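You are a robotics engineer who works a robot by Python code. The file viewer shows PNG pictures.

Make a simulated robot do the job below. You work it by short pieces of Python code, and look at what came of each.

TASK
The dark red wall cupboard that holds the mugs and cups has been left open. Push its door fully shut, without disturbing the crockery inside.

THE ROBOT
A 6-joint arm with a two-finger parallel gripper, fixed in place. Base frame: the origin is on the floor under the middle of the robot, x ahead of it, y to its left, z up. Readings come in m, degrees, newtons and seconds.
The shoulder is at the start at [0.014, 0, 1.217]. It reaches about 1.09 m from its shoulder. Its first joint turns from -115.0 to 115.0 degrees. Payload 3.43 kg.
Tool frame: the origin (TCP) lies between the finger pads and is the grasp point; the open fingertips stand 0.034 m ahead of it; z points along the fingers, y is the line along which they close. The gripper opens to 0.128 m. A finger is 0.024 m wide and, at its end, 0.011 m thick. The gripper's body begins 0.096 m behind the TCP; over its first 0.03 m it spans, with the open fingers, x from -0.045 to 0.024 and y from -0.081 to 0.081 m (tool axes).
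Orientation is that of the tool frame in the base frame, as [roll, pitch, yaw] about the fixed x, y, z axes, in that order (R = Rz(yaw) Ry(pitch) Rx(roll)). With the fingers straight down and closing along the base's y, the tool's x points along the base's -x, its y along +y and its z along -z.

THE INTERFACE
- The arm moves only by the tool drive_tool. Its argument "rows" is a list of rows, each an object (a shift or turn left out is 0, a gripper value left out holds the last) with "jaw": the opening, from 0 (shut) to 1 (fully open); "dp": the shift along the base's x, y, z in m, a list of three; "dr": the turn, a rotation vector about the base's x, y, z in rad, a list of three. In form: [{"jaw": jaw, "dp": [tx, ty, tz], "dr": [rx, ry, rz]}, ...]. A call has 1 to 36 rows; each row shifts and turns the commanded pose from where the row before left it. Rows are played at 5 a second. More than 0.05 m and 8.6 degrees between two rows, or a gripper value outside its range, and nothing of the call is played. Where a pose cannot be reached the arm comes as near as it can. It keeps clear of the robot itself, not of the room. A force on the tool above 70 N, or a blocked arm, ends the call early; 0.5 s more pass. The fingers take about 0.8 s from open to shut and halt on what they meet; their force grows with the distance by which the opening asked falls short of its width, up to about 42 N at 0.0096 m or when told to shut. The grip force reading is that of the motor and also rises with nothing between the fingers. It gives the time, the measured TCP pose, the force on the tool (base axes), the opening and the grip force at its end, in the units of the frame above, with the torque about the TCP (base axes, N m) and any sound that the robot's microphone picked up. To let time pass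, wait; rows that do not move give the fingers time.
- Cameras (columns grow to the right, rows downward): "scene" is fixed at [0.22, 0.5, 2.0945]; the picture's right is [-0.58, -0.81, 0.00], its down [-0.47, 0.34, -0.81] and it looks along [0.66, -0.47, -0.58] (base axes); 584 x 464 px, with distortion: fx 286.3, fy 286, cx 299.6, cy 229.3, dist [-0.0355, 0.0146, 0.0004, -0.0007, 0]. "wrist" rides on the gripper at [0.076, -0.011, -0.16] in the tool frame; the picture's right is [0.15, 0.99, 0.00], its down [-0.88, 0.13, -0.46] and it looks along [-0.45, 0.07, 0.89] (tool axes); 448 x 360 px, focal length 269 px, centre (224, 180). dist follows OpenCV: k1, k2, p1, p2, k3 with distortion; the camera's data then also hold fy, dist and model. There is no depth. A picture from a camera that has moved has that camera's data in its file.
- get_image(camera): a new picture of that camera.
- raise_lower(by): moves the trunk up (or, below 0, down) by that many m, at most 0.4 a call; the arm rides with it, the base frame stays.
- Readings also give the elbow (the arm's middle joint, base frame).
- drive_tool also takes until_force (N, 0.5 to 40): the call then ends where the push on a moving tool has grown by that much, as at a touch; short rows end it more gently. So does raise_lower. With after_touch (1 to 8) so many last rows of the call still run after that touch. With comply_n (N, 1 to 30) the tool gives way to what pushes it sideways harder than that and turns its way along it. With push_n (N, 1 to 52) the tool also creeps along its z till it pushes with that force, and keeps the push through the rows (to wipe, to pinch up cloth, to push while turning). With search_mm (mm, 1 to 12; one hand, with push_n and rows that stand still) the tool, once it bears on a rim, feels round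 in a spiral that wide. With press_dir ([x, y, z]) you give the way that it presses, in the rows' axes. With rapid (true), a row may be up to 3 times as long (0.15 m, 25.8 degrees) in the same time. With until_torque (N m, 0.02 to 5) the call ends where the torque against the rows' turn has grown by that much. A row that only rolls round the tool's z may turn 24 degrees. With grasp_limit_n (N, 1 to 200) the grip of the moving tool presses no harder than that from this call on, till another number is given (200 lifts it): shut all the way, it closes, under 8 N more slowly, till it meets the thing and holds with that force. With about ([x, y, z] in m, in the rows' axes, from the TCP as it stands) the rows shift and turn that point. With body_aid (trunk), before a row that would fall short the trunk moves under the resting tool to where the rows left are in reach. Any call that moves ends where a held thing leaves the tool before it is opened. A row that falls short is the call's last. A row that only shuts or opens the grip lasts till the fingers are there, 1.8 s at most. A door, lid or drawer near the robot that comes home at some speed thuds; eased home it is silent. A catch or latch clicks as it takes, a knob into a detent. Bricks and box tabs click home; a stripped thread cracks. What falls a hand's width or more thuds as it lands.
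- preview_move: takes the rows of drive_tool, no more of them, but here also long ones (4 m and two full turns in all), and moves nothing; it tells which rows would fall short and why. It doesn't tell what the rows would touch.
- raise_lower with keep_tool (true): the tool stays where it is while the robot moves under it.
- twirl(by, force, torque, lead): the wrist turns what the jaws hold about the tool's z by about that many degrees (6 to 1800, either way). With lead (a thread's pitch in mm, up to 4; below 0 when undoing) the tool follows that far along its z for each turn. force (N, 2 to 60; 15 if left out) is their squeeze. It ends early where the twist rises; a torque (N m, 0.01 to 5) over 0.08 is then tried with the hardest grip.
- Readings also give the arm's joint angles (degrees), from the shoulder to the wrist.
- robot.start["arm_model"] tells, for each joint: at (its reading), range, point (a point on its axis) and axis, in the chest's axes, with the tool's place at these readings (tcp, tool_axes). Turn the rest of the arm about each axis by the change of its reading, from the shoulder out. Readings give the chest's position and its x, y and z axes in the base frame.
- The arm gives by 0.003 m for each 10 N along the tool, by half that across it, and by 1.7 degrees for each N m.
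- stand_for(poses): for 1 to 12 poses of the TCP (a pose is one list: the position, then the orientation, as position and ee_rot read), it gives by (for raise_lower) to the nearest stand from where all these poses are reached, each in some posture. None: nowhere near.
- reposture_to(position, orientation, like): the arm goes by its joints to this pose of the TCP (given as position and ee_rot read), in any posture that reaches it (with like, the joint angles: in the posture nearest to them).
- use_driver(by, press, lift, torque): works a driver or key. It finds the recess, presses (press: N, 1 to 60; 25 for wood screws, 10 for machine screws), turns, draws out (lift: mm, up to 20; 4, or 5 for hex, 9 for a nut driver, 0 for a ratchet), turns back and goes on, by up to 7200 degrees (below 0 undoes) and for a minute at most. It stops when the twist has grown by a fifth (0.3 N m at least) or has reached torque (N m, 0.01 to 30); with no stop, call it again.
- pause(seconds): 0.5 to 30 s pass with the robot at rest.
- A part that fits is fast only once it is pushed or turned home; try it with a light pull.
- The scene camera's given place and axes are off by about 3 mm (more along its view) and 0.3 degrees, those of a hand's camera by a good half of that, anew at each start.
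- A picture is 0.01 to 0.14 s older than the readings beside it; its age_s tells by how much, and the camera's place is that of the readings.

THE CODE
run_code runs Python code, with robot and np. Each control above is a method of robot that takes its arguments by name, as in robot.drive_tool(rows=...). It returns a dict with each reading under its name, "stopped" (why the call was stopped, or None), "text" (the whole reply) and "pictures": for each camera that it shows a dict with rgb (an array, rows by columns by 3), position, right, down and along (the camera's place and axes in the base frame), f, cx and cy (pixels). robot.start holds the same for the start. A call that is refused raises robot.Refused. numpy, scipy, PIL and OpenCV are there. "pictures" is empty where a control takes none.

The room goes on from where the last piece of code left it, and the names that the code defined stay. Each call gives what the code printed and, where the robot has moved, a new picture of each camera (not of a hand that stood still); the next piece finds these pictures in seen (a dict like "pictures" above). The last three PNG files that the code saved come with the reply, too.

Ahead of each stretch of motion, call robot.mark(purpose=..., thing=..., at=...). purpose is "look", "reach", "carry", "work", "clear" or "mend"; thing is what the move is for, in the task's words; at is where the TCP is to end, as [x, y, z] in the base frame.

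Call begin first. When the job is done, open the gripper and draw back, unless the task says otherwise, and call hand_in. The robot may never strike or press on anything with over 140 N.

Request:
begin()

```text
The code runs in /workdir/runs/start0.
time: 0.0
position: [0.4184, -0.2353, 1.5838]
ee_rot: [-179.8, 0.2, 179.9]
force: [-0.9, 0.2, 0.0]
moment: [-0.03, 0.01, 0.0]
finger_gap: 0.1282
grasp_force: 0.1
joint angles: [30.1, 8.1, 0.0, 58.0, 0.0, 113.8, -30.1]
elbow: [0.1015, -0.0524, 1.6258]
trunk travel left (down, up): [-0.732, 0.058]
chest position: [0.0143, 0.0008, 1.2164]
chest axes: [[1.0, 0.0, 0.0], [0.0, 1.0, 0.0], [0.0, 0.0, 1.0]]
at 0 s; pictures: scene, wrist
```

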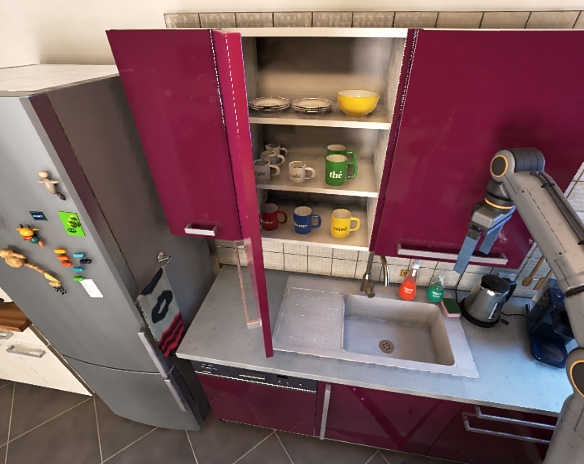

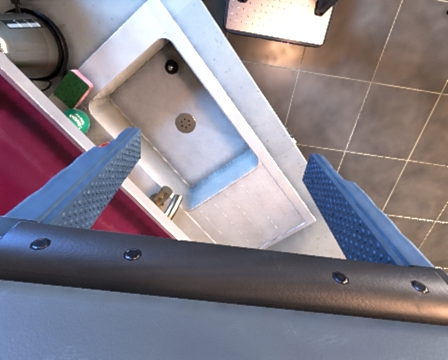

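```python
from PIL import Image
import cv2, json
s=robot.start
for k,v in s.items():
    if k!='pictures': print(k,v)
for n,p in s['pictures'].items():
    print(n,{k:v for k,v in p.items() if k!='rgb'})
im=s['pictures']['scene']['rgb']
Image.fromarray(im).resize((584*3,464*3),Image.LANCZOS).save('a.png')
Image.fromarray(im[10:380,150:430]).resize((280*4,370*4),Image.LANCZOS).save('b.png')
Image.fromarray(s['pictures']['wrist']['rgb']).resize((448*3,360*3),Image.LANCZOS).save('c.png')
```

```text
stopped None
text time: 0.0
position: [0.4184, -0.2353, 1.5838]
ee_rot: [-179.8, 0.2, 179.9]
force: [-0.9, 0.2, 0.0]
moment: [-0.03, 0.01, 0.0]
finger_gap: 0.1282
grasp_force: 0.1
joint angles: [30.1, 8.1, 0.0, 58.0, 0.0, 113.8, -30.1]
elbow: [0.1015, -0.0524, 1.6258]
trunk travel left (down, up): [-0.732, 0.058]
chest position: [0.0143, 0.0008, 1.2164]
chest axes: [[1.0, 0.0, 0.0], [0.0, 1.0, 0.0], [0.0, 0.0, 1.0]]
time 0.0
position [0.4184, -0.2353, 1.5838]
ee_rot [-179.8, 0.2, 179.9]
force [-0.9, 0.2, 0.0]
moment [-0.03, 0.01, 0.0]
finger_gap 0.1282
grasp_force 0.1
joint angles [30.1, 8.1, 0.0, 58.0, 0.0, 113.8, -30.1]
elbow [0.1015, -0.0524, 1.6258]
trunk travel left (down, up) [-0.732, 0.058]
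chest position [0.0143, 0.0008, 1.2164]
chest axes [[1.0, 0.0, 0.0], [0.0, 1.0, 0.0], [0.0, 0.0, 1.0]]
arm_model {'at': [30.14, 8.14, 0.0, 57.97, -0.04, 113.79, -30.08], 'range': [[-112.0, 112.0], [-18.0, 155.0], [0.0, 0.0], [2.0, 147.0], [-164.0, 164.0], [-115.0, 115.0], [-172.0, 172.0]], 'point': [[0.0, 0.0, -0.0999], [0.0, 0.0, 0.0001], [0.0154, -0.0089, 0.1248], [0.0866, -0.0502, 0.41], [0.1785, -0.1036, 0.502], [0.4044, -0.2347, 0.6176], [0.4044, -0.2348, 0.5476]], 'axis': [[0.0, 0.0, -1.0], [0.5021, 0.8648, 0.0], [0.0, 0.0, 0.0], [0.5021, 0.8648, 0.0], [0.7908, -0.4591, 0.4049], [0.5023, 0.8647, -0.0007], [0.001, -0.0014, -1.0]], 'slides': [False, False, False, False, False, False, False], 'tcp': [0.4046, -0.235, 0.3666], 'tool_axes': [[-1.0, 0.0012, -0.001], [0.0012, 1.0, -0.0014], [0.001, -0.0014, -1.0]]}
scene {'position': array([0.22  , 0.5   , 2.0945]), 'right': array([-0.5822, -0.8131,  0.    ]), 'down': array([-0.4746,  0.3398, -0.812 ]), 'along': array([ 0.6602, -0.4727, -0.5837]), 'f': 286.3, 'cx': 299.6, 'cy': 229.3, 'fy': 286.0, 'dist': array([-0.0355,  0.0146,  0.0004, -0.0007,  0.    ]), 'model': 'radial', 'age_s': 0.091}
wrist {'position': array([ 0.3419, -0.2463,  1.7428]), 'right': array([-0.1442,  0.9895, -0.0015]), 'down': array([0.8799, 0.129 , 0.4574]), 'along': array([ 0.4528,  0.0647, -0.8892]), 'f': 269.4, 'cx': 224.0, 'cy': 180.0, 'age_s': 0.043}
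at 0 s; pictures: a.png, b.png, c.png
```

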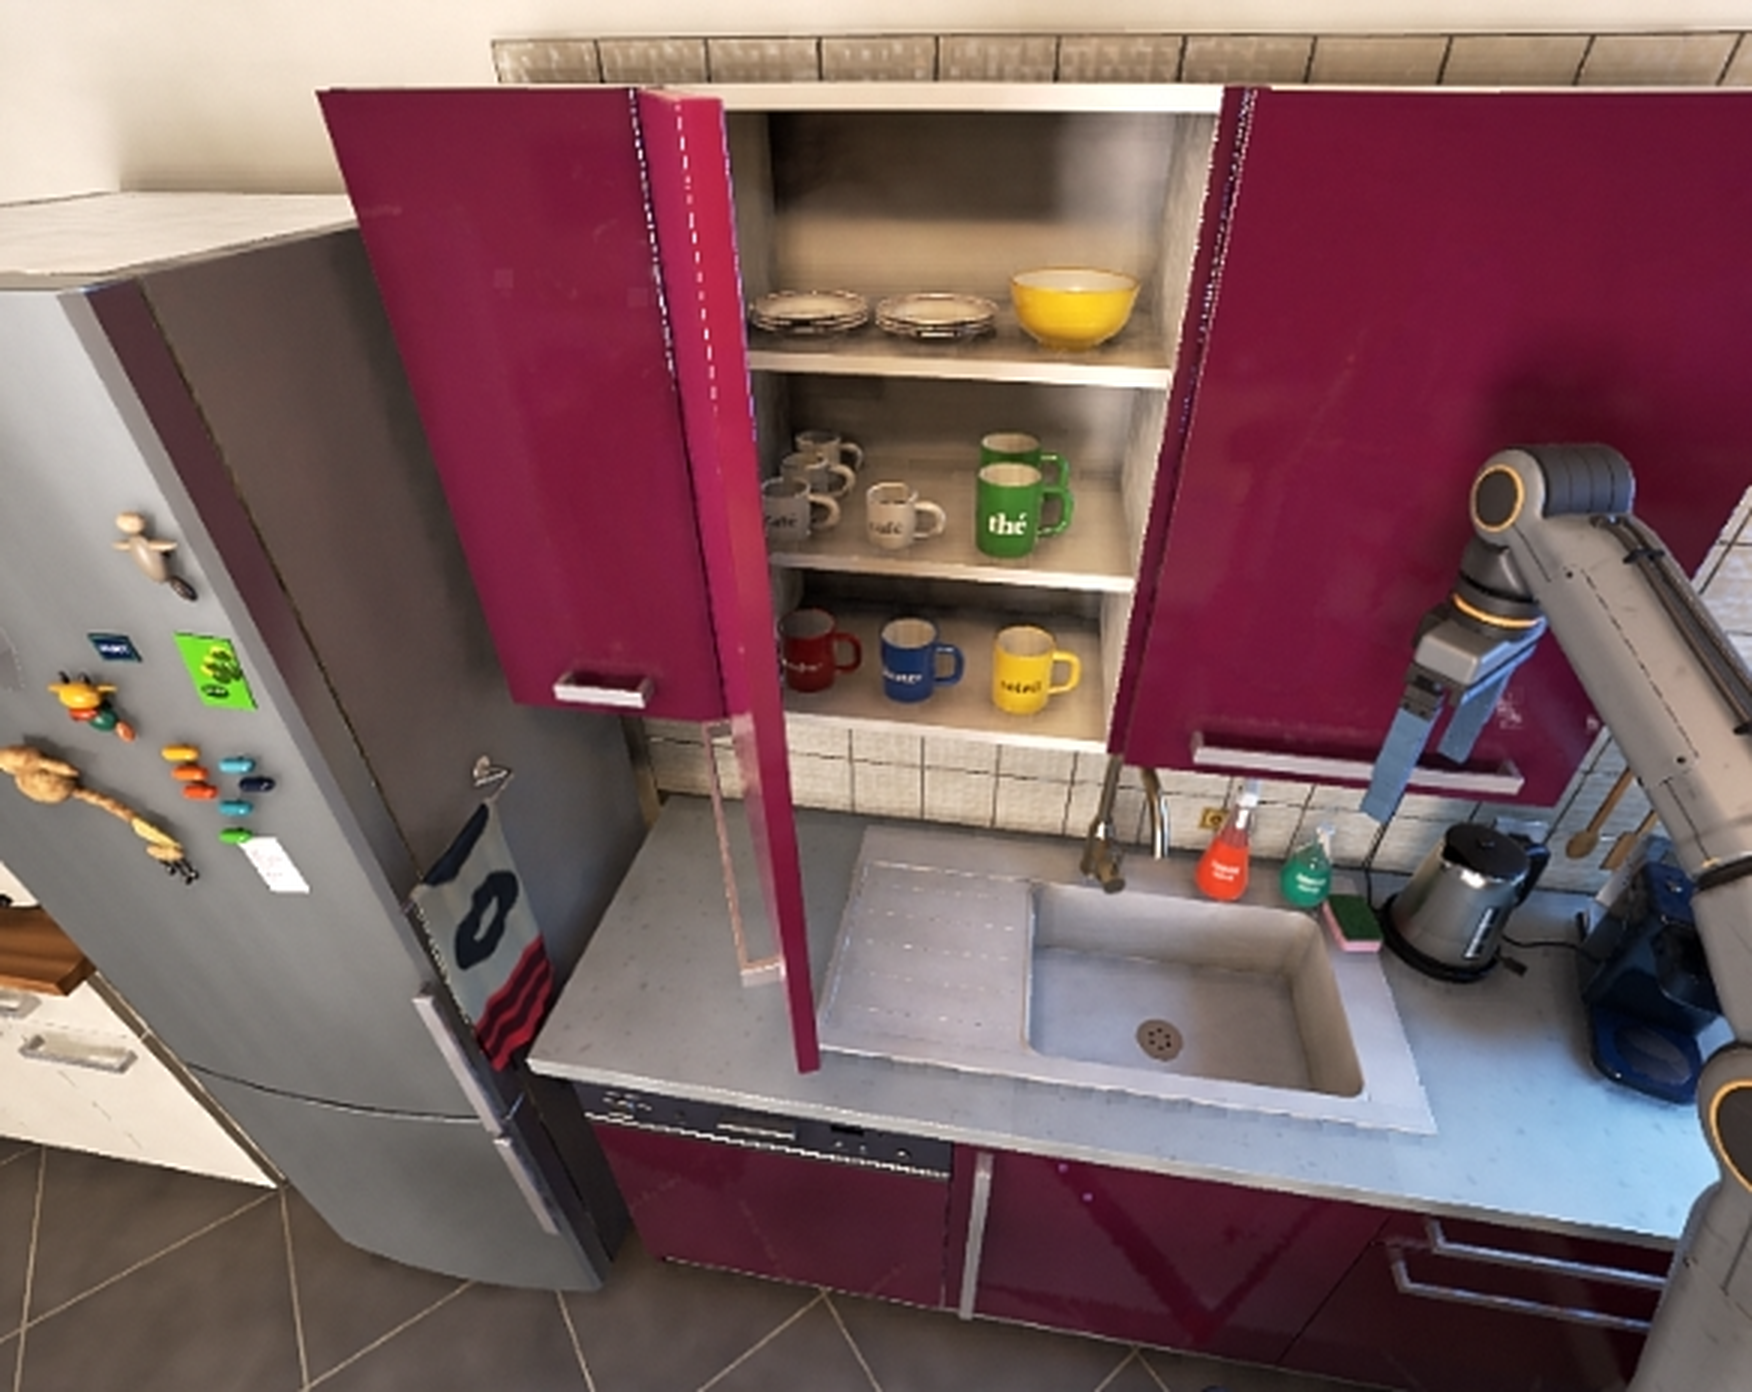

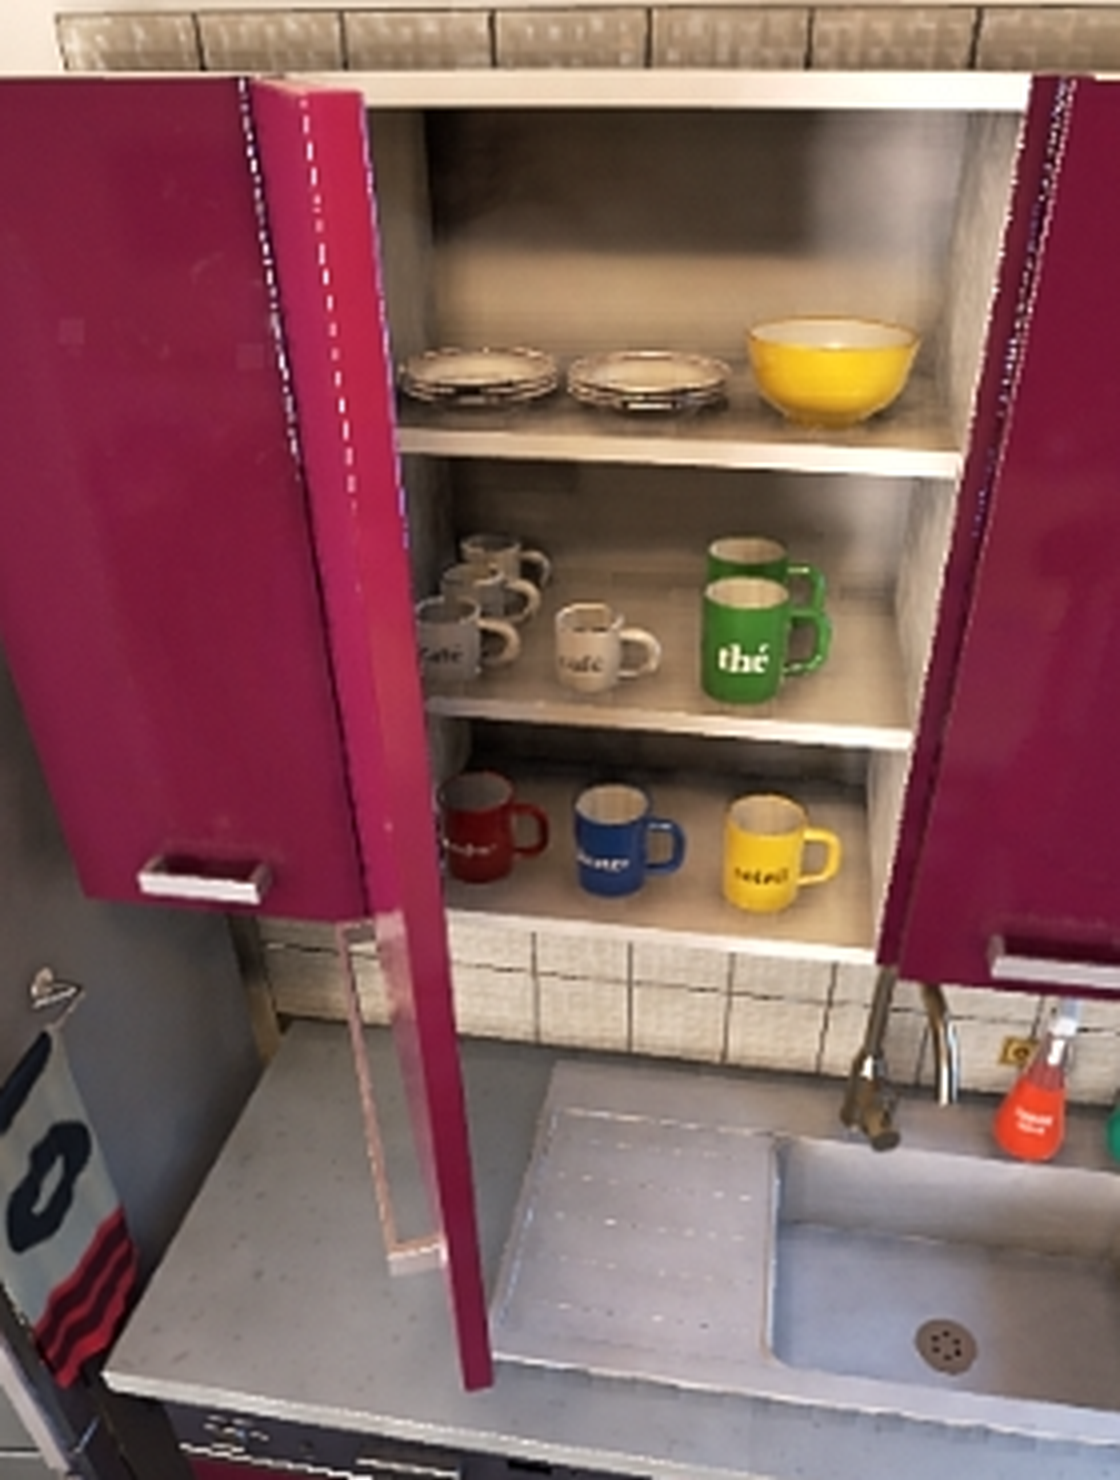

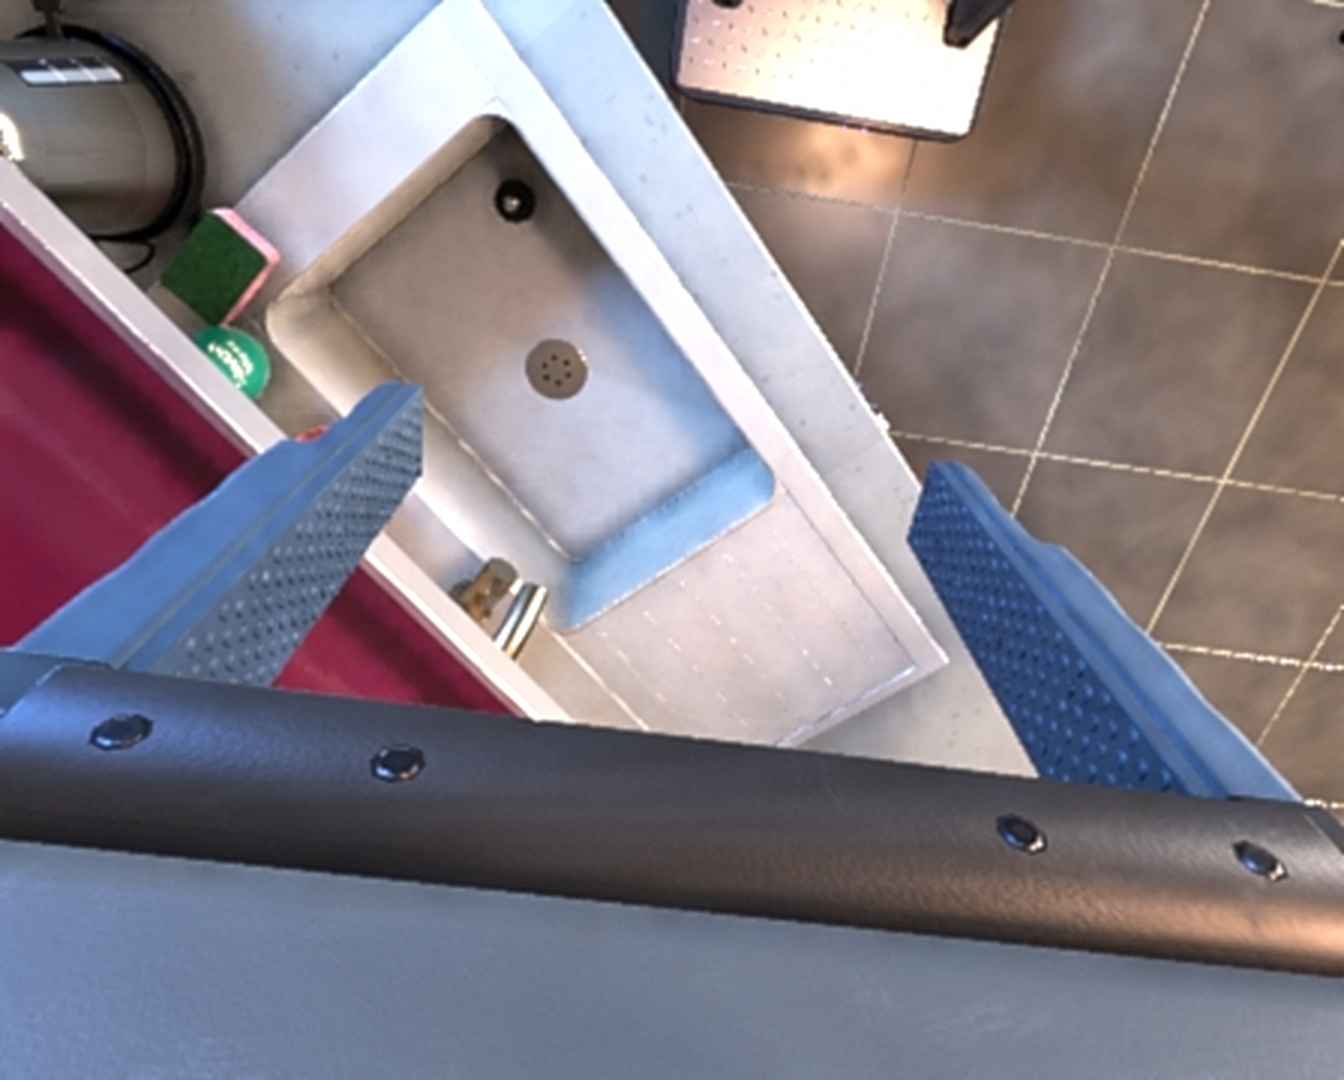

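```python
S=s['pictures']['scene']; W=s['pictures']['wrist']
def ray(p,u,v):
    K=np.array([[p['f'],0,p['cx']],[0,p.get('fy',p['f']),p['cy']],[0,0,1]])
    x,y=cv2.undistortPoints(np.array([[[u,v]]],float),K,np.array(p.get('dist',np.zeros(5)),float))[0,0]
    d=np.array(p['along'])+x*np.array(p['right'])+y*np.array(p['down'])
    return np.array(p['position']),d/np.linalg.norm(d)
def proj(p,X):
    K=np.array([[p['f'],0,p['cx']],[0,p.get('fy',p['f']),p['cy']],[0,0,1]])
    Rm=np.array([p['right'],p['down'],p['along']])
    Xc=(np.atleast_2d(X)-p['position'])@Rm.T
    return cv2.projectPoints(Xc,np.zeros(3),np.zeros(3),K,np.array(p.get('dist',np.zeros(5)),float))[0][:,0]
def tri(*rs):
    A=np.zeros((3,3));b=np.zeros(3)
    for o,d in rs:
        M=np.eye(3)-np.outer(d,d);A+=M;b+=M@o
    X=np.linalg.solve(A,b)
    return X,[np.linalg.norm(np.cross(X-o,d)) for o,d in rs]
def r3(p,u,v): return ray(p,(u+.5)/3-.5,(v+.5)/3-.5)
def atz(r,z): o,d=r; return o+d*(z-o[2])/d[2]
np.set_printoptions(precision=4,suppress=True)
print('drain',tri(r3(S,1159,1039),r3(W,556,369)))
print('sinkFL',tri(r3(S,818,1045),r3(W,947,660)))
for z in (0.9,):
    a=atz(r3(S,530,1061),z);b=atz(r3(S,1680,1238),z);print(a,b,np.degrees(np.arctan2(*(a-b)[1::-1])))
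    a=atz(r3(W,605,0),z);b=atz(r3(W,915,475),z);print(a,b,np.degrees(np.arctan2(*(b-a)[1::-1])))
def crop(p,x0,y0,x1,y1,k,name):
    Image.fromarray(p['rgb'][y0:y1,x0:x1]).resize(((x1-x0)*k,(y1-y0)*k),Image.BICUBIC).save(name)
crop(S,360,220,540,290,8,'a.png')
crop(S,160,210,300,370,8,'b.png')
crop(W,0,40,210,250,6,'c.png')
```

```text
drain (array([ 0.6376, -0.3536,  0.7439]), [np.float64(0.005446462463839831), np.float64(0.005446462463839838)])
sinkFL (array([0.8811, 0.1764, 0.914 ]), [np.float64(0.0013322108988285668), np.float64(0.0013322108988285375)])
[1.117  0.5378 0.9   ] [ 0.0147 -0.5786  0.9   ] 45.36488690046591
[ 0.2544 -0.3203  0.9   ] [0.649  0.0723 0.9   ] 44.8562426077812
at 0 s; pictures: a.png, b.png, c.png
```

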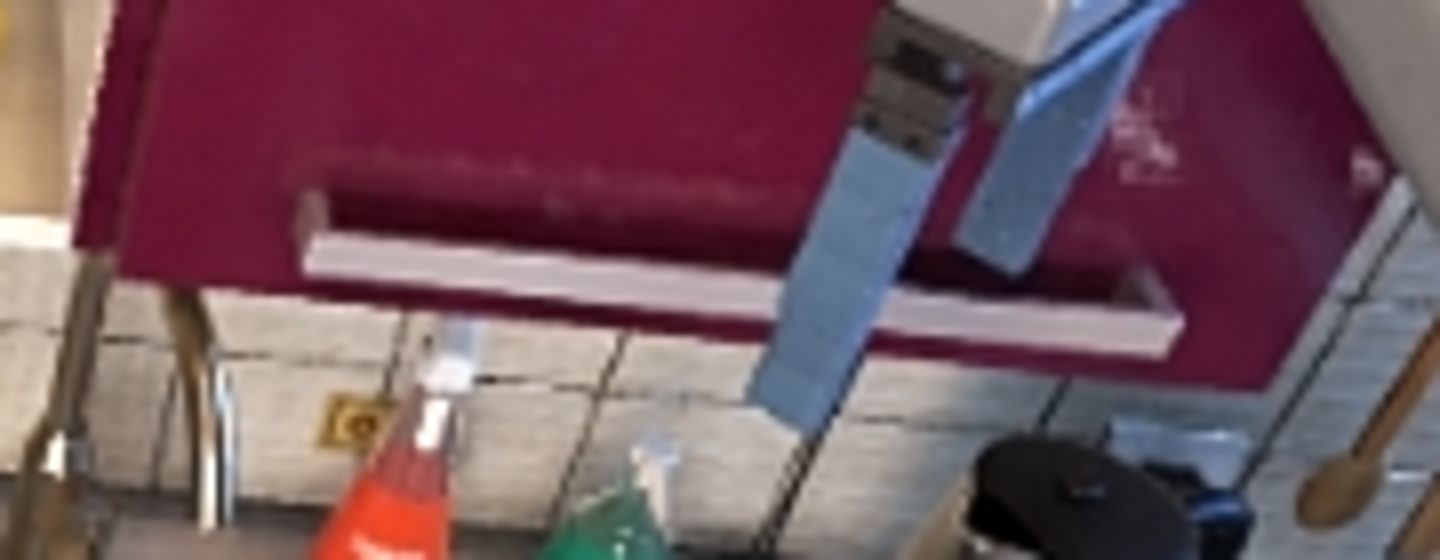

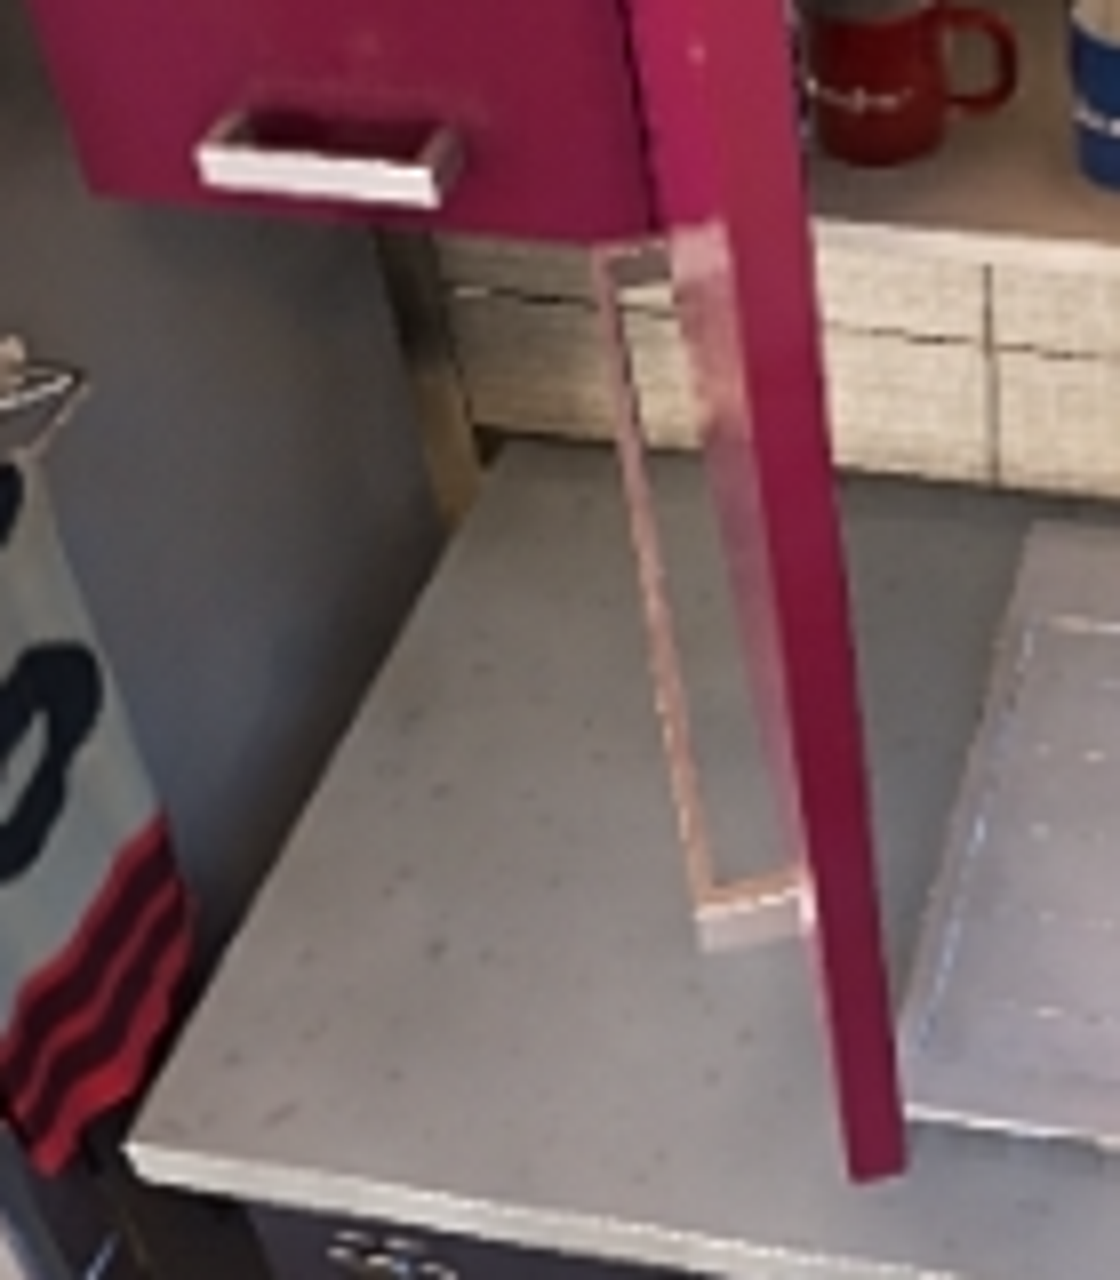

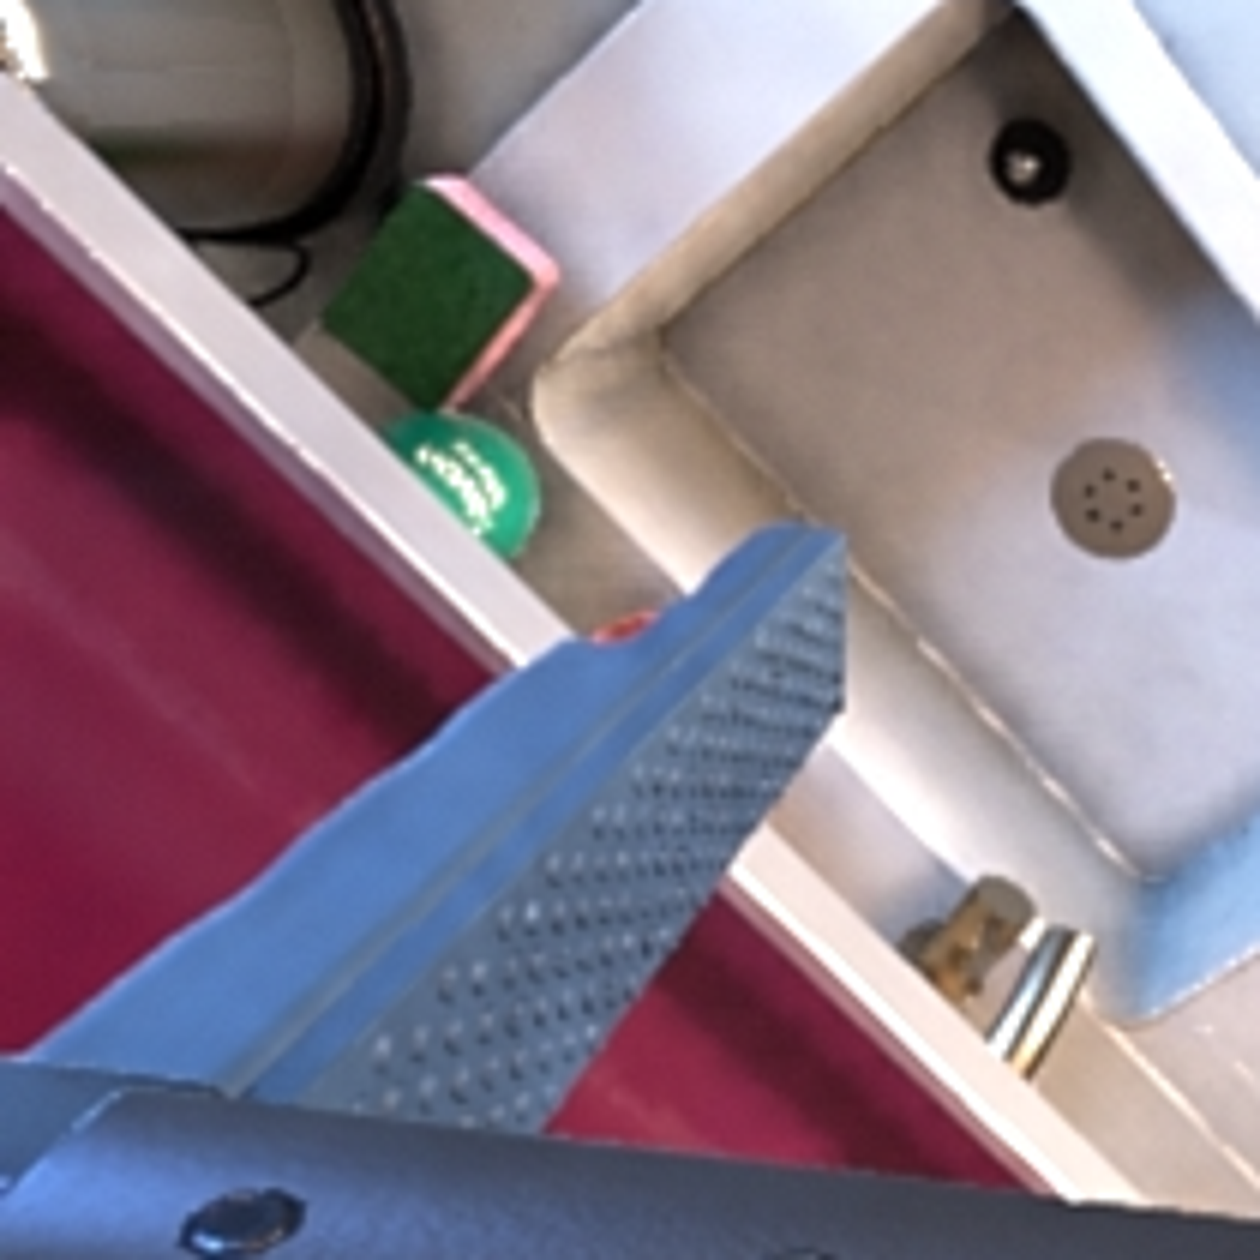

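```python
n=np.array([1,-1,0])/2**.5; t=np.array([1,1,0])/2**.5; ez=np.array([0,0,1.])
def K(X): return np.array([X@n,X@t,X[2]])
def rc(p,x0,y0,k,u,v): return ray(p,x0+(u+.5)/k-.5,y0+(v+.5)/k-.5)
def line2(r1,r2):
    (o1,d1),(o2,d2)=r1,r2
    a=K(o1)[[0,2]];b=K(o2)[[0,2]];da=K(d1)[[0,2]];db=K(d2)[[0,2]]
    l=np.linalg.solve(np.array([da,-db]).T,b-a);return a+l[0]*da
for su in [(305,272),(1163,357)]:
    for wu in [(30,85),(570,628),(1135,1210)]:
        print('handle front bottom',line2(rc(S,360,220,8,*su),rc(W,0,40,6,*wu)))
for su in [(315,232),(1183,316)]:
    for wu in [(0,160),(515,662),(1075,1200)]:
        print('handle front top',line2(rc(S,360,220,8,*su),rc(W,0,40,6,*wu)))
def atn(r,v): o,d=r; return o+d*(v-o@n)/(d@n)
for nf in (0.66,0.68,0.70):
    print(nf)
    for nm,r in [('Rdoor BL',rc(S,360,220,8,118,278)),('Rdoor BR',rc(S,360,220,8,1266,390)),('Ldoor BL',rc(S,160,210,8,92,195)),('Ldoor BR',rc(S,160,210,8,652,246)),('Ldoor TL',r3(S,317,91)),('Ldoor TR',r3(S,632,90)),('Rdoor TL',r3(S,1256,90))]:
        print(nm,K(atn(r,nf)))
```

```text
handle front bottom [0.5924 1.456 ]
handle front bottom [0.5954 1.4537]
handle front bottom [0.6051 1.4458]
handle front bottom [0.5907 1.4588]
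handle front bottom [0.5936 1.4565]
handle front bottom [0.6032 1.4487]
handle front top [0.5908 1.4795]
handle front top [0.5928 1.4779]
handle front top [0.5931 1.4777]
handle front top [0.5886 1.4829]
handle front top [0.5906 1.4813]
handle front top [0.5908 1.4811]
0.66
Rdoor BL [0.66   0.3641 1.3862]
Rdoor BR [ 0.66   -0.1449  1.3901]
Ldoor BL [0.66   1.198  1.3813]
Ldoor BR [0.66   0.8899 1.3867]
Ldoor TL [0.66   1.1992 2.09  ]
Ldoor TR [0.66   0.8888 2.0891]
Rdoor TL [0.66   0.3636 2.0905]
0.68
Rdoor BL [0.68   0.3608 1.3697]
Rdoor BR [ 0.68   -0.1601  1.3737]
Ldoor BL [0.68   1.2141 1.3646]
Ldoor BR [0.68   0.8988 1.3702]
Ldoor TL [0.68   1.2153 2.0899]
Ldoor TR [0.68   0.8977 2.0889]
Rdoor TL [0.68   0.3603 2.0904]
0.7
Rdoor BL [0.7    0.3574 1.3532]
Rdoor BR [ 0.7    -0.1754  1.3572]
Ldoor BL [0.7    1.2301 1.348 ]
Ldoor BR [0.7    0.9077 1.3537]
Ldoor TL [0.7    1.2314 2.0898]
Ldoor TR [0.7    0.9065 2.0888]
Rdoor TL [0.7    0.3569 2.0903]
at 0 s; pictures: none, as the robot has not moved
```

```python
print('post root',K(atz(rc(S,360,220,8,1150,266),1.48)),K(atz(rc(S,360,220,8,1183,316),1.48)),K(atz(rc(S,360,220,8,308,190),1.48)),K(atz(rc(S,360,220,8,315,232),1.48)))
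nf=0.63
for nm,r in [('Rdoor BL',rc(S,360,220,8,118,278)),('Rdoor BR',rc(S,360,220,8,1266,390)),('Ldoor BL',rc(S,160,210,8,92,195)),('Ldoor BR',rc(S,160,210,8,652,246)),('Ldoor TR',r3(S,632,90))]:
    print(nm,K(atn(r,nf)))
zb=1.412
for nm,r in [('free outer',rc(S,160,210,8,850,1184)),('free inner',rc(S,160,210,8,908,1173)),('carcass R',rc(S,360,220,8,75,250)),('carcass R2',rc(S,360,220,8,112,253))]:
    X=atz(r,zb);print(nm,X,K(X))
for nm,r in [('h outer top',rc(S,160,210,8,695,908)),('h root top',rc(S,160,210,8,800,890)),('h2 outer top',rc(S,160,210,8,592,247)),('h2 root',rc(S,160,210,8,668,233))]:
    X=atz(r,1.48);print(nm,X,K(X))
print('fridge',K(atz(r3(S,600,1290),0.03)),atz(r3(S,600,1290),0.03))
print('cam',K(S['position']))
crop(S,195,20,265,90,14,'a.png')
crop(S,380,20,450,90,14,'b.png')
```

```text
post root [ 0.6239 -0.0465  1.48  ] [ 0.5922 -0.0471  1.48  ] [0.6191 0.2992 1.48  ] [0.5902 0.2995 1.48  ]
Rdoor BL [0.63   0.3692 1.411 ]
Rdoor BR [ 0.63   -0.122   1.4147]
Ldoor BL [0.63   1.1739 1.4062]
Ldoor BR [0.63   0.8766 1.4114]
Ldoor TR [0.63   0.8755 2.0892]
free outer [0.59   0.3399 1.412 ] [0.1768 0.6575 1.412 ]
free inner [0.5825 0.3231 1.412 ] [0.1835 0.6403 1.412 ]
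carcass R [ 0.7312 -0.1821  1.412 ] [0.6458 0.3883 1.412 ]
carcass R2 [ 0.7197 -0.1945  1.412 ] [0.6464 0.3714 1.412 ]
h outer top [0.6623 0.3489 1.48  ] [0.2216 0.715  1.48  ]
h root top [0.649  0.3184 1.48  ] [0.2337 0.684  1.48  ]
h2 outer top [0.9951 0.2287 1.48  ] [0.5419 0.8654 1.48  ]
h2 root [0.9848 0.1971 1.48  ] [0.557  0.8358 1.48  ]
fridge [0.3951 1.2453 0.03  ] [1.1599 0.6012 0.03  ]
cam [-0.198   0.5091  2.0945]
at 0 s; pictures: a.png, b.png
```

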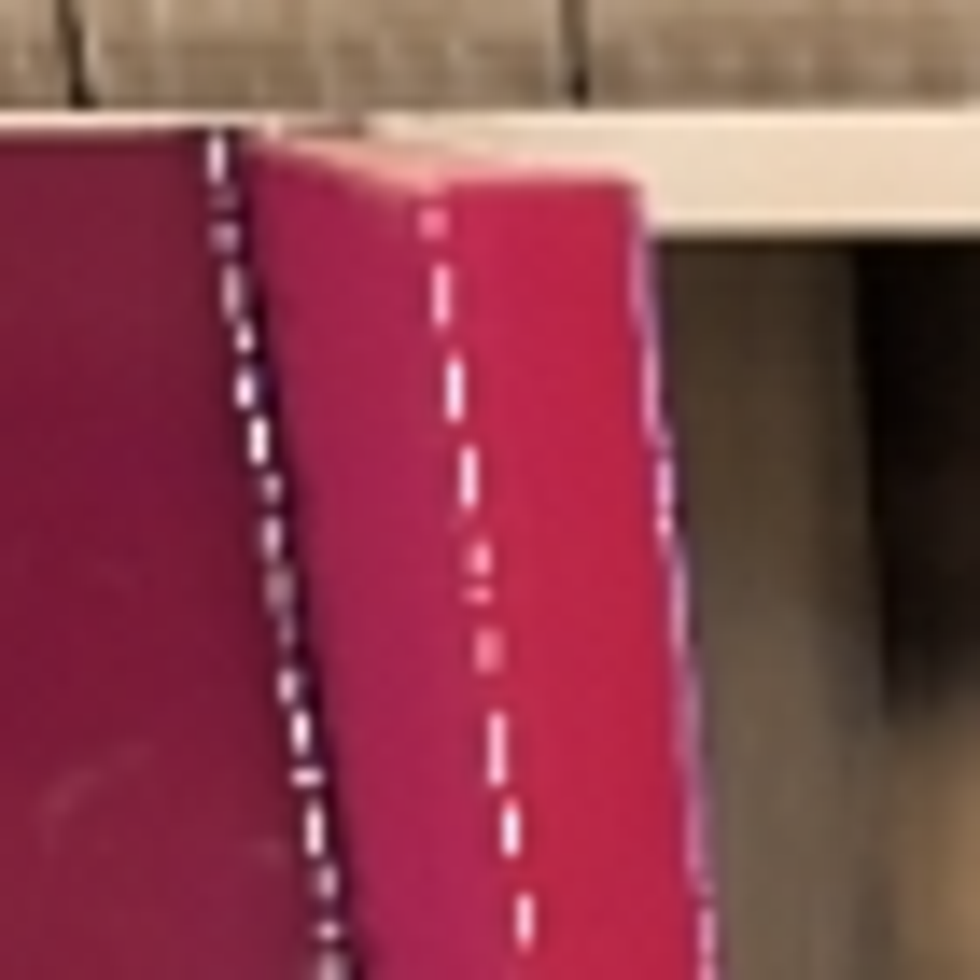

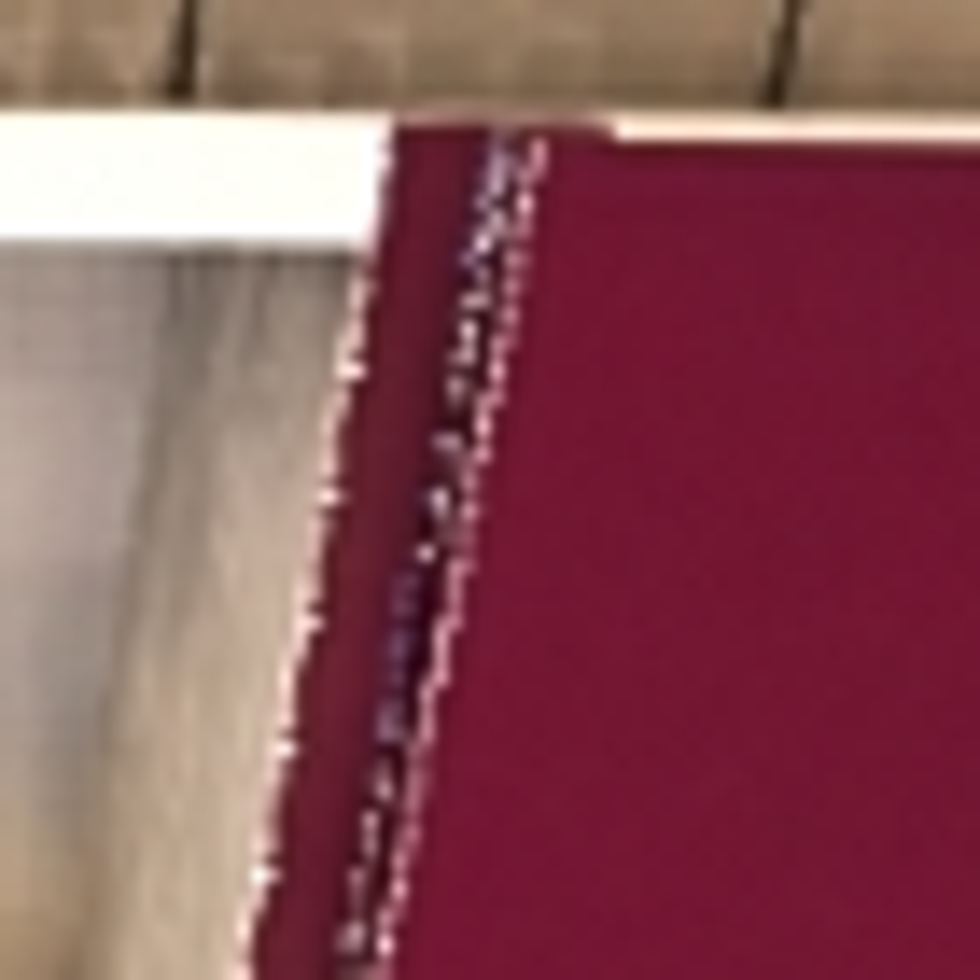

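```python
from scipy.spatial.transform import Rotation as Rot, Slerp
from scipy.optimize import least_squares
from scipy.interpolate import CubicSpline
am=s['arm_model']; chest=np.array(s['chest position'])
q0=np.array(am['at']); PT=np.array(am['point']); AX=np.array(am['axis'])
def fk(q):
    Rm=np.eye(3);p=np.zeros(3);pts=[]
    for i in range(7):
        pts.append(Rm@PT[i]+p+chest)
        if i==2: continue
        Ri=Rot.from_rotvec(AX[i]/np.linalg.norm(AX[i])*np.radians(q[i]-q0[i])).as_matrix()
        p=p+Rm@(PT[i]-Ri@PT[i]);Rm=Rm@Ri
    return Rm@np.array(am['tcp'])+p+chest,Rm@np.array(am['tool_axes']).T,np.array(pts)
idx=[0,1,3,4,5,6]
def ik(P,Rm,qi):
    def f(x):
        q=np.zeros(7);q[idx]=x;p,r,_=fk(q)
        return np.r_[p-P,0.3*Rot.from_matrix(r@Rm.T).as_rotvec()]
    r=least_squares(f,qi[idx]);q=np.zeros(7);q[idx]=r.x;return q,np.linalg.norm(r.fun)
H=0.628*n+0.872*t
def door(a):
    a=np.radians(a);u=-t*np.cos(a)-n*np.sin(a);m=-n*np.cos(a)+t*np.sin(a);return u,m
def ddist(X,a):
    u,m=door(a);d=X-H;r=d@u;w=d@m
    return np.linalg.norm([max(-r,r-0.5,0),max(w,-0.02-w,0),max(1.412-X[2],0)])
R0=Rot.from_euler('xyz',s['ee_rot'],degrees=True);P0=np.array(s['position'])
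def ori(head,down,roll):
    h,d=np.radians([head,down]);z=np.array([np.cos(h)*np.cos(d),np.sin(h)*np.cos(d),-np.sin(d)])
    y=np.array([-np.sin(h),np.cos(h),0]);x=np.cross(y,z)
    return Rot.from_matrix(np.array([x,y,z]).T)*Rot.from_euler('z',roll,degrees=True)
A0=64.6;RC=0.44;ZC=1.56
def reach(R1,N=26):
    u,m=door(A0)
    T0=P0+0.034*R0.as_matrix()[:,2]
    T1=H+RC*u+0.042*m+ZC*ez
    wp=np.array([T0,[0.475,0.05,1.553],[0.52,0.29,1.558],[0.57,0.392,1.56],T1])
    L=np.r_[0,np.cumsum(np.linalg.norm(np.diff(wp,axis=0),axis=1))]
    cs=CubicSpline(L,wp,bc_type='natural')
    k=(np.arange(N)+.5)/N
    v=np.minimum(1,k/0.14)*np.minimum(1,((1-k)/0.45)**0.8);ss=np.r_[0,np.cumsum(v)]/v.sum()
    sl=Slerp([0,1],Rot.concatenate([R0,R1]))
    return [(cs(x*L[-1])-0.034*sl(min(x,1)).as_matrix()[:,2],sl(min(x,1))) for x in ss]
def check(path,angs,q,pr=2):
    for i,((P,R),a) in enumerate(zip(path,angs)):
        q,e=ik(P,R.as_matrix(),q);_,_,pts=fk(q)
        tip=P+R.apply([0,0,0.034])
        body=[P+R.apply([x,y,z]) for x in(-.045,.024) for y in(-.081,.081) for z in(-.096,-.15)]+[P+R.apply([.1,-.011,-.15])]
        arm=[pts[3]+(pts[5]-pts[3])*f for f in np.linspace(0,1,8)]
        if i%pr==0 or i==len(path)-1: print(i,P.round(3),q[idx].round(0),round(e,4),'tip %.3f body %.3f arm %.3f'%(ddist(tip,a),min(ddist(b,a) for b in body),min(ddist(b,a) for b in arm)))
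    return q
for hd,dn,rl in [(-50,10,-60),(-50,25,-60)]:
    R1=ori(hd,dn,rl);print(hd,dn,rl,np.degrees((R1*R0.inv()).magnitude()),R1.as_matrix().T)
    path=reach(R1);q1=check(path,[A0]*99,q0)
```

```text
-50 10 -60 80.25164333420983 [[-0.7192 -0.4902 -0.4924]
 [ 0.2864  0.4366 -0.8529]
 [ 0.633  -0.7544 -0.1736]]
0 [ 0.418 -0.235  1.584] [ 30.   8.  58.  -0. 114. -30.] 0.0 tip 0.580 body 0.488 arm 0.564
2 [ 0.422 -0.213  1.584] [ 27.   5.  61.  -1. 111. -28.] 0.0 tip 0.558 body 0.462 arm 0.544
4 [ 0.433 -0.144  1.584] [ 16.  -1.  69.  -6. 104. -19.] 0.0 tip 0.492 body 0.384 arm 0.466
6 [ 0.446 -0.063  1.584] [  0.  -5.  74. -15.  99.  -6.] 0.0 tip 0.414 body 0.292 arm 0.370
8 [0.458 0.017 1.583] [-16.  -5.  77. -25.  97.   7.] 0.0 tip 0.337 body 0.210 arm 0.288
10 [0.468 0.093 1.581] [-29.  -2.  76. -35.  98.  18.] 0.0 tip 0.264 body 0.147 arm 0.230
12 [0.478 0.169 1.58 ] [-40.   4.  74. -44. 101.  26.] 0.0 tip 0.194 body 0.102 arm 0.210
14 [0.49  0.248 1.578] [-49.  13.  67. -53. 105.  30.] 0.0 tip 0.121 body 0.106 arm 0.228
16 [0.507 0.333 1.576] [-54.  25.  54. -61. 109.  30.] 0.0 tip 0.059 body 0.108 arm 0.271
18 [0.53  0.399 1.573] [-57.  39.  35. -71. 113.  23.] 0.0 tip 0.053 body 0.134 arm 0.301
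20 [0.565 0.419 1.571] [-56.  50.  19. -78. 112.  14.] 0.0 tip 0.054 body 0.142 arm 0.292
22 [0.601 0.407 1.568] [-54.  51.  20. -81. 108.  14.] 0.0 tip 0.050 body 0.124 arm 0.266
24 [0.628 0.392 1.567] [-52.  49.  24. -82. 104.  16.] 0.0 tip 0.045 body 0.098 arm 0.243
26 [0.639 0.385 1.566] [-51.  49.  26. -83. 103.  17.] 0.0 tip 0.042 body 0.088 arm 0.233
-50 25 -60 65.4190234514157 [[-0.7992 -0.3948 -0.4532]
 [ 0.1478  0.6018 -0.7849]
 [ 0.5826 -0.6943 -0.4226]]
0 [ 0.418 -0.235  1.584] [ 30.   8.  58.  -0. 114. -30.] 0.0 tip 0.580 body 0.488 arm 0.564
2 [ 0.422 -0.213  1.584] [ 27.   6.  61.  -1. 111. -28.] 0.0 tip 0.558 body 0.462 arm 0.545
4 [ 0.434 -0.145  1.584] [ 17.   0.  67.  -5. 106. -19.] 0.0 tip 0.492 body 0.387 arm 0.470
6 [ 0.447 -0.064  1.584] [  2.  -3.  72. -12. 102.  -7.] 0.0 tip 0.414 body 0.297 arm 0.377
8 [0.459 0.015 1.584] [-13.  -3.  73. -20. 100.   5.] 0.0 tip 0.337 body 0.214 arm 0.293
10 [0.47  0.091 1.583] [-26.  -0.  72. -28. 100.  15.] 0.0 tip 0.264 body 0.147 arm 0.229
12 [0.48  0.166 1.583] [-36.   5.  69. -36. 103.  22.] 0.0 tip 0.194 body 0.099 arm 0.195
14 [0.493 0.245 1.582] [-45.  14.  61. -44. 106.  26.] 0.0 tip 0.121 body 0.098 arm 0.201
16 [0.509 0.33  1.581] [-52.  26.  45. -52. 112.  26.] 0.0 tip 0.059 body 0.085 arm 0.240
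18 [0.532 0.396 1.58 ] [-55.  47.  11. -64. 119.  12.] 0.0037 tip 0.053 body 0.103 arm 0.275
20 [0.567 0.416 1.578] [-55.  50.  11. -67. 115.  11.] 0.0194 tip 0.054 body 0.110 arm 0.273
22 [0.603 0.404 1.576] [-52.  51.  11. -69. 111.  10.] 0.0212 tip 0.050 body 0.095 arm 0.249
24 [0.629 0.39  1.575] [-50.  52.  11. -71. 108.   9.] 0.0203 tip 0.045 body 0.074 arm 0.227
26 [0.64  0.383 1.574] [-49.  52.  11. -71. 107.   9.] 0.0198 tip 0.042 body 0.063 arm 0.218
at 0 s; pictures: none, as the robot has not moved
```

```python
ZC=1.545
def reach(R1,N=27):
    u,m=door(A0)
    T0=P0+0.034*R0.as_matrix()[:,2]
    T1=H+RC*u+0.042*m+ZC*ez
    wp=np.array([T0,[0.475,0.05,1.548],[0.518,0.29,1.546],[0.57,0.393,ZC],T1])
    L=np.r_[0,np.cumsum(np.linalg.norm(np.diff(wp,axis=0),axis=1))]
    cs=CubicSpline(L,wp,bc_type='natural')
    k=(np.arange(N)+.5)/N
    v=np.minimum(1,k/0.14)*np.minimum(1,((1-k)/0.45)**0.8);ss=np.r_[0,np.cumsum(v)]/v.sum()
    sl=Slerp([0,1],Rot.concatenate([R0,R1]))
    return [(cs(x*L[-1])-0.034*sl(min(x,1)).as_matrix()[:,2],sl(min(x,1))) for x in ss]
R1=ori(-45,0,-55)
path=reach(R1);q1=check(path,[A0]*99,q0)
angs=np.linspace(A0,0,14)
arc=[(H+RC*door(a)[0]+ZC*ez+0.012*np.sin(np.radians(a))*door(a)[1]-R1.apply([0,0,.034]),R1) for a in angs]
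check(arc,angs,q1)
def torows(path,jaw=None):
    rows=[]
    for i,((Pa,Ra),(Pb,Rb)) in enumerate(zip(path[:-1],path[1:])):
        r={'dp':(Pb-Pa).tolist(),'dr':(Rb*Ra.inv()).as_rotvec().tolist()}
        if jaw: r['jaw']=float(jaw(i))
        rows.append(r)
    return rows
rows=torows(path,lambda i:max(0,1-(i+1)/8))
print(max(np.linalg.norm(r['dp']) for r in rows),np.degrees(max(np.linalg.norm(r['dr']) for r in rows)))
print(robot.preview_move(rows=rows+torows([path[-1]]+arc[1::2]))['text'])
```

```text
0 [ 0.418 -0.235  1.584] [ 30.   8.  58.  -0. 114. -30.] 0.0 tip 0.580 body 0.488 arm 0.564
2 [ 0.422 -0.214  1.584] [ 27.   5.  61.  -1. 111. -28.] 0.0 tip 0.559 body 0.464 arm 0.546
4 [ 0.432 -0.151  1.583] [ 17.  -1.  70.  -5. 103. -19.] 0.0 tip 0.498 body 0.391 arm 0.474
6 [ 0.444 -0.071  1.581] [  2.  -6.  77. -14.  96.  -6.] 0.0 tip 0.422 body 0.303 arm 0.383
8 [0.455 0.006 1.578] [-15.  -8.  81. -25.  93.   8.] 0.0 tip 0.348 body 0.225 arm 0.306
10 [0.464 0.08  1.575] [-29.  -6.  82. -36.  93.  20.] 0.0 tip 0.277 body 0.164 arm 0.254
12 [0.472 0.153 1.571] [-41.  -1.  82. -47.  95.  30.] 0.0 tip 0.209 body 0.118 arm 0.235
14 [0.482 0.229 1.566] [-49.   6.  78. -56.  98.  37.] 0.0 tip 0.140 body 0.113 arm 0.248
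16 [0.496 0.31  1.561] [-55.  17.  71. -64. 102.  40.] 0.0 tip 0.074 body 0.128 arm 0.282
18 [0.517 0.383 1.556] [-59.  28.  59. -72. 105.  38.] 0.0 tip 0.054 body 0.148 arm 0.315
20 [0.548 0.417 1.552] [-59.  36.  51. -79. 105.  35.] 0.0 tip 0.056 body 0.161 arm 0.314
22 [0.584 0.412 1.549] [-56.  38.  50. -84. 102.  35.] 0.0 tip 0.051 body 0.145 arm 0.289
24 [0.615 0.397 1.546] [-54.  38.  52. -87.  99.  36.] 0.0 tip 0.047 body 0.116 arm 0.262
26 [0.633 0.386 1.545] [-52.  39.  53. -89.  97.  37.] 0.0 tip 0.043 body 0.097 arm 0.245
27 [0.636 0.384 1.545] [-52.  39.  53. -90.  97.  37.] 0.0 tip 0.042 body 0.094 arm 0.242
0 [0.626 0.354 1.545] [-51.  33.  63. -89.  96.  41.] 0.0 tip 0.011 body 0.085 arm 0.231
2 [0.605 0.28  1.545] [-48.  22.  80. -89.  93.  47.] 0.0 tip 0.010 body 0.090 arm 0.239
4 [0.597 0.203 1.545] [-43.  14.  92. -90.  88.  50.] 0.0 tip 0.008 body 0.095 arm 0.251
6 [0.602 0.125 1.545] [-36.   8.  99. -93.  82.  52.] 0.0 tip 0.007 body 0.102 arm 0.262
8 [0.622 0.05  1.545] [-28.   4. 103. -95.  74.  53.] 0.0 tip 0.005 body 0.110 arm 0.270
10 [ 0.654 -0.021  1.545] [-19.   5. 103. -98.  65.  54.] 0.0 tip 0.003 body 0.118 arm 0.279
12 [ 0.699 -0.086  1.545] [ -10.    8.   98. -101.   57.   55.] 0.0 tip 0.001 body 0.126 arm 0.285
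13 [ 0.725 -0.115  1.545] [  -7.   11.   95. -102.   53.   55.] 0.0 tip 0.000 body 0.130 arm 0.285
0.04179642866241126 4.571842126237261
every row is in reach
at 0 s; pictures: scene, wrist
```

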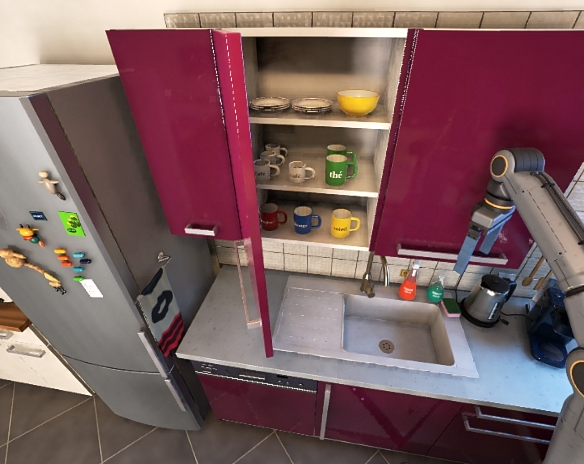

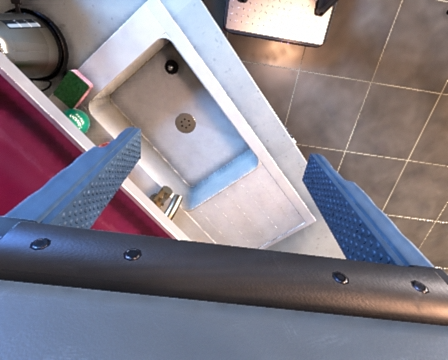

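```python
robot.mark(purpose='reach',thing='door of the dark red wall cupboard',at=path[-1][0].tolist())
r=robot.drive_tool(rows=rows);print(r['text'])
def show(name,cam,pts=(),k=3):
    p=robot.get_image(camera=cam)['pictures'][cam]
    im=cv2.resize(p['rgb'],None,fx=k,fy=k,interpolation=cv2.INTER_CUBIC)
    for X in pts:
        if (X-p['position'])@p['along']>0.02:
            u,v=(proj(p,X)[0]+.5)*k-.5
            if abs(u)<1e4 and abs(v)<1e4: cv2.circle(im,(int(u),int(v)),2,(0,255,0),-1)
    Image.fromarray(im).save(name);return p
def outline(a):
    u,m=door(a)
    return [H+rr*u+z*ez for rr in(0,.5) for z in np.linspace(1.412,2.09,30)]+[H+rr*u+1.412*ez for rr in np.linspace(0,.5,15)]
S1=show('a.png','scene',outline(A0));W1=show('b.png','wrist',outline(A0))
```

```text
time: 5.8
position: [0.6352, 0.3854, 1.5442]
ee_rot: [-90.5, 35.0, -135.3]
force: [0.2, -0.2, 0.7]
moment: [-0.03, -0.01, 0.02]
finger_gap: 0.0001
grasp_force: 32.1
joint angles: [-51.6, 38.8, 0.0, 53.0, -89.3, 96.6, 36.8]
elbow: [0.1976, 0.2285, 1.5188]
joints allow a turn about the tool's z of: [130.0, -210.0]
trunk travel left (down, up): [-0.732, 0.058]
chest position: [0.0144, 0.0011, 1.2164]
chest axes: [[1.0, 0.0, -0.0001], [0.0, 1.0, -0.0002], [0.0001, 0.0002, 1.0]]
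at 6 s; pictures: scene, wrist, a.png, b.png
```

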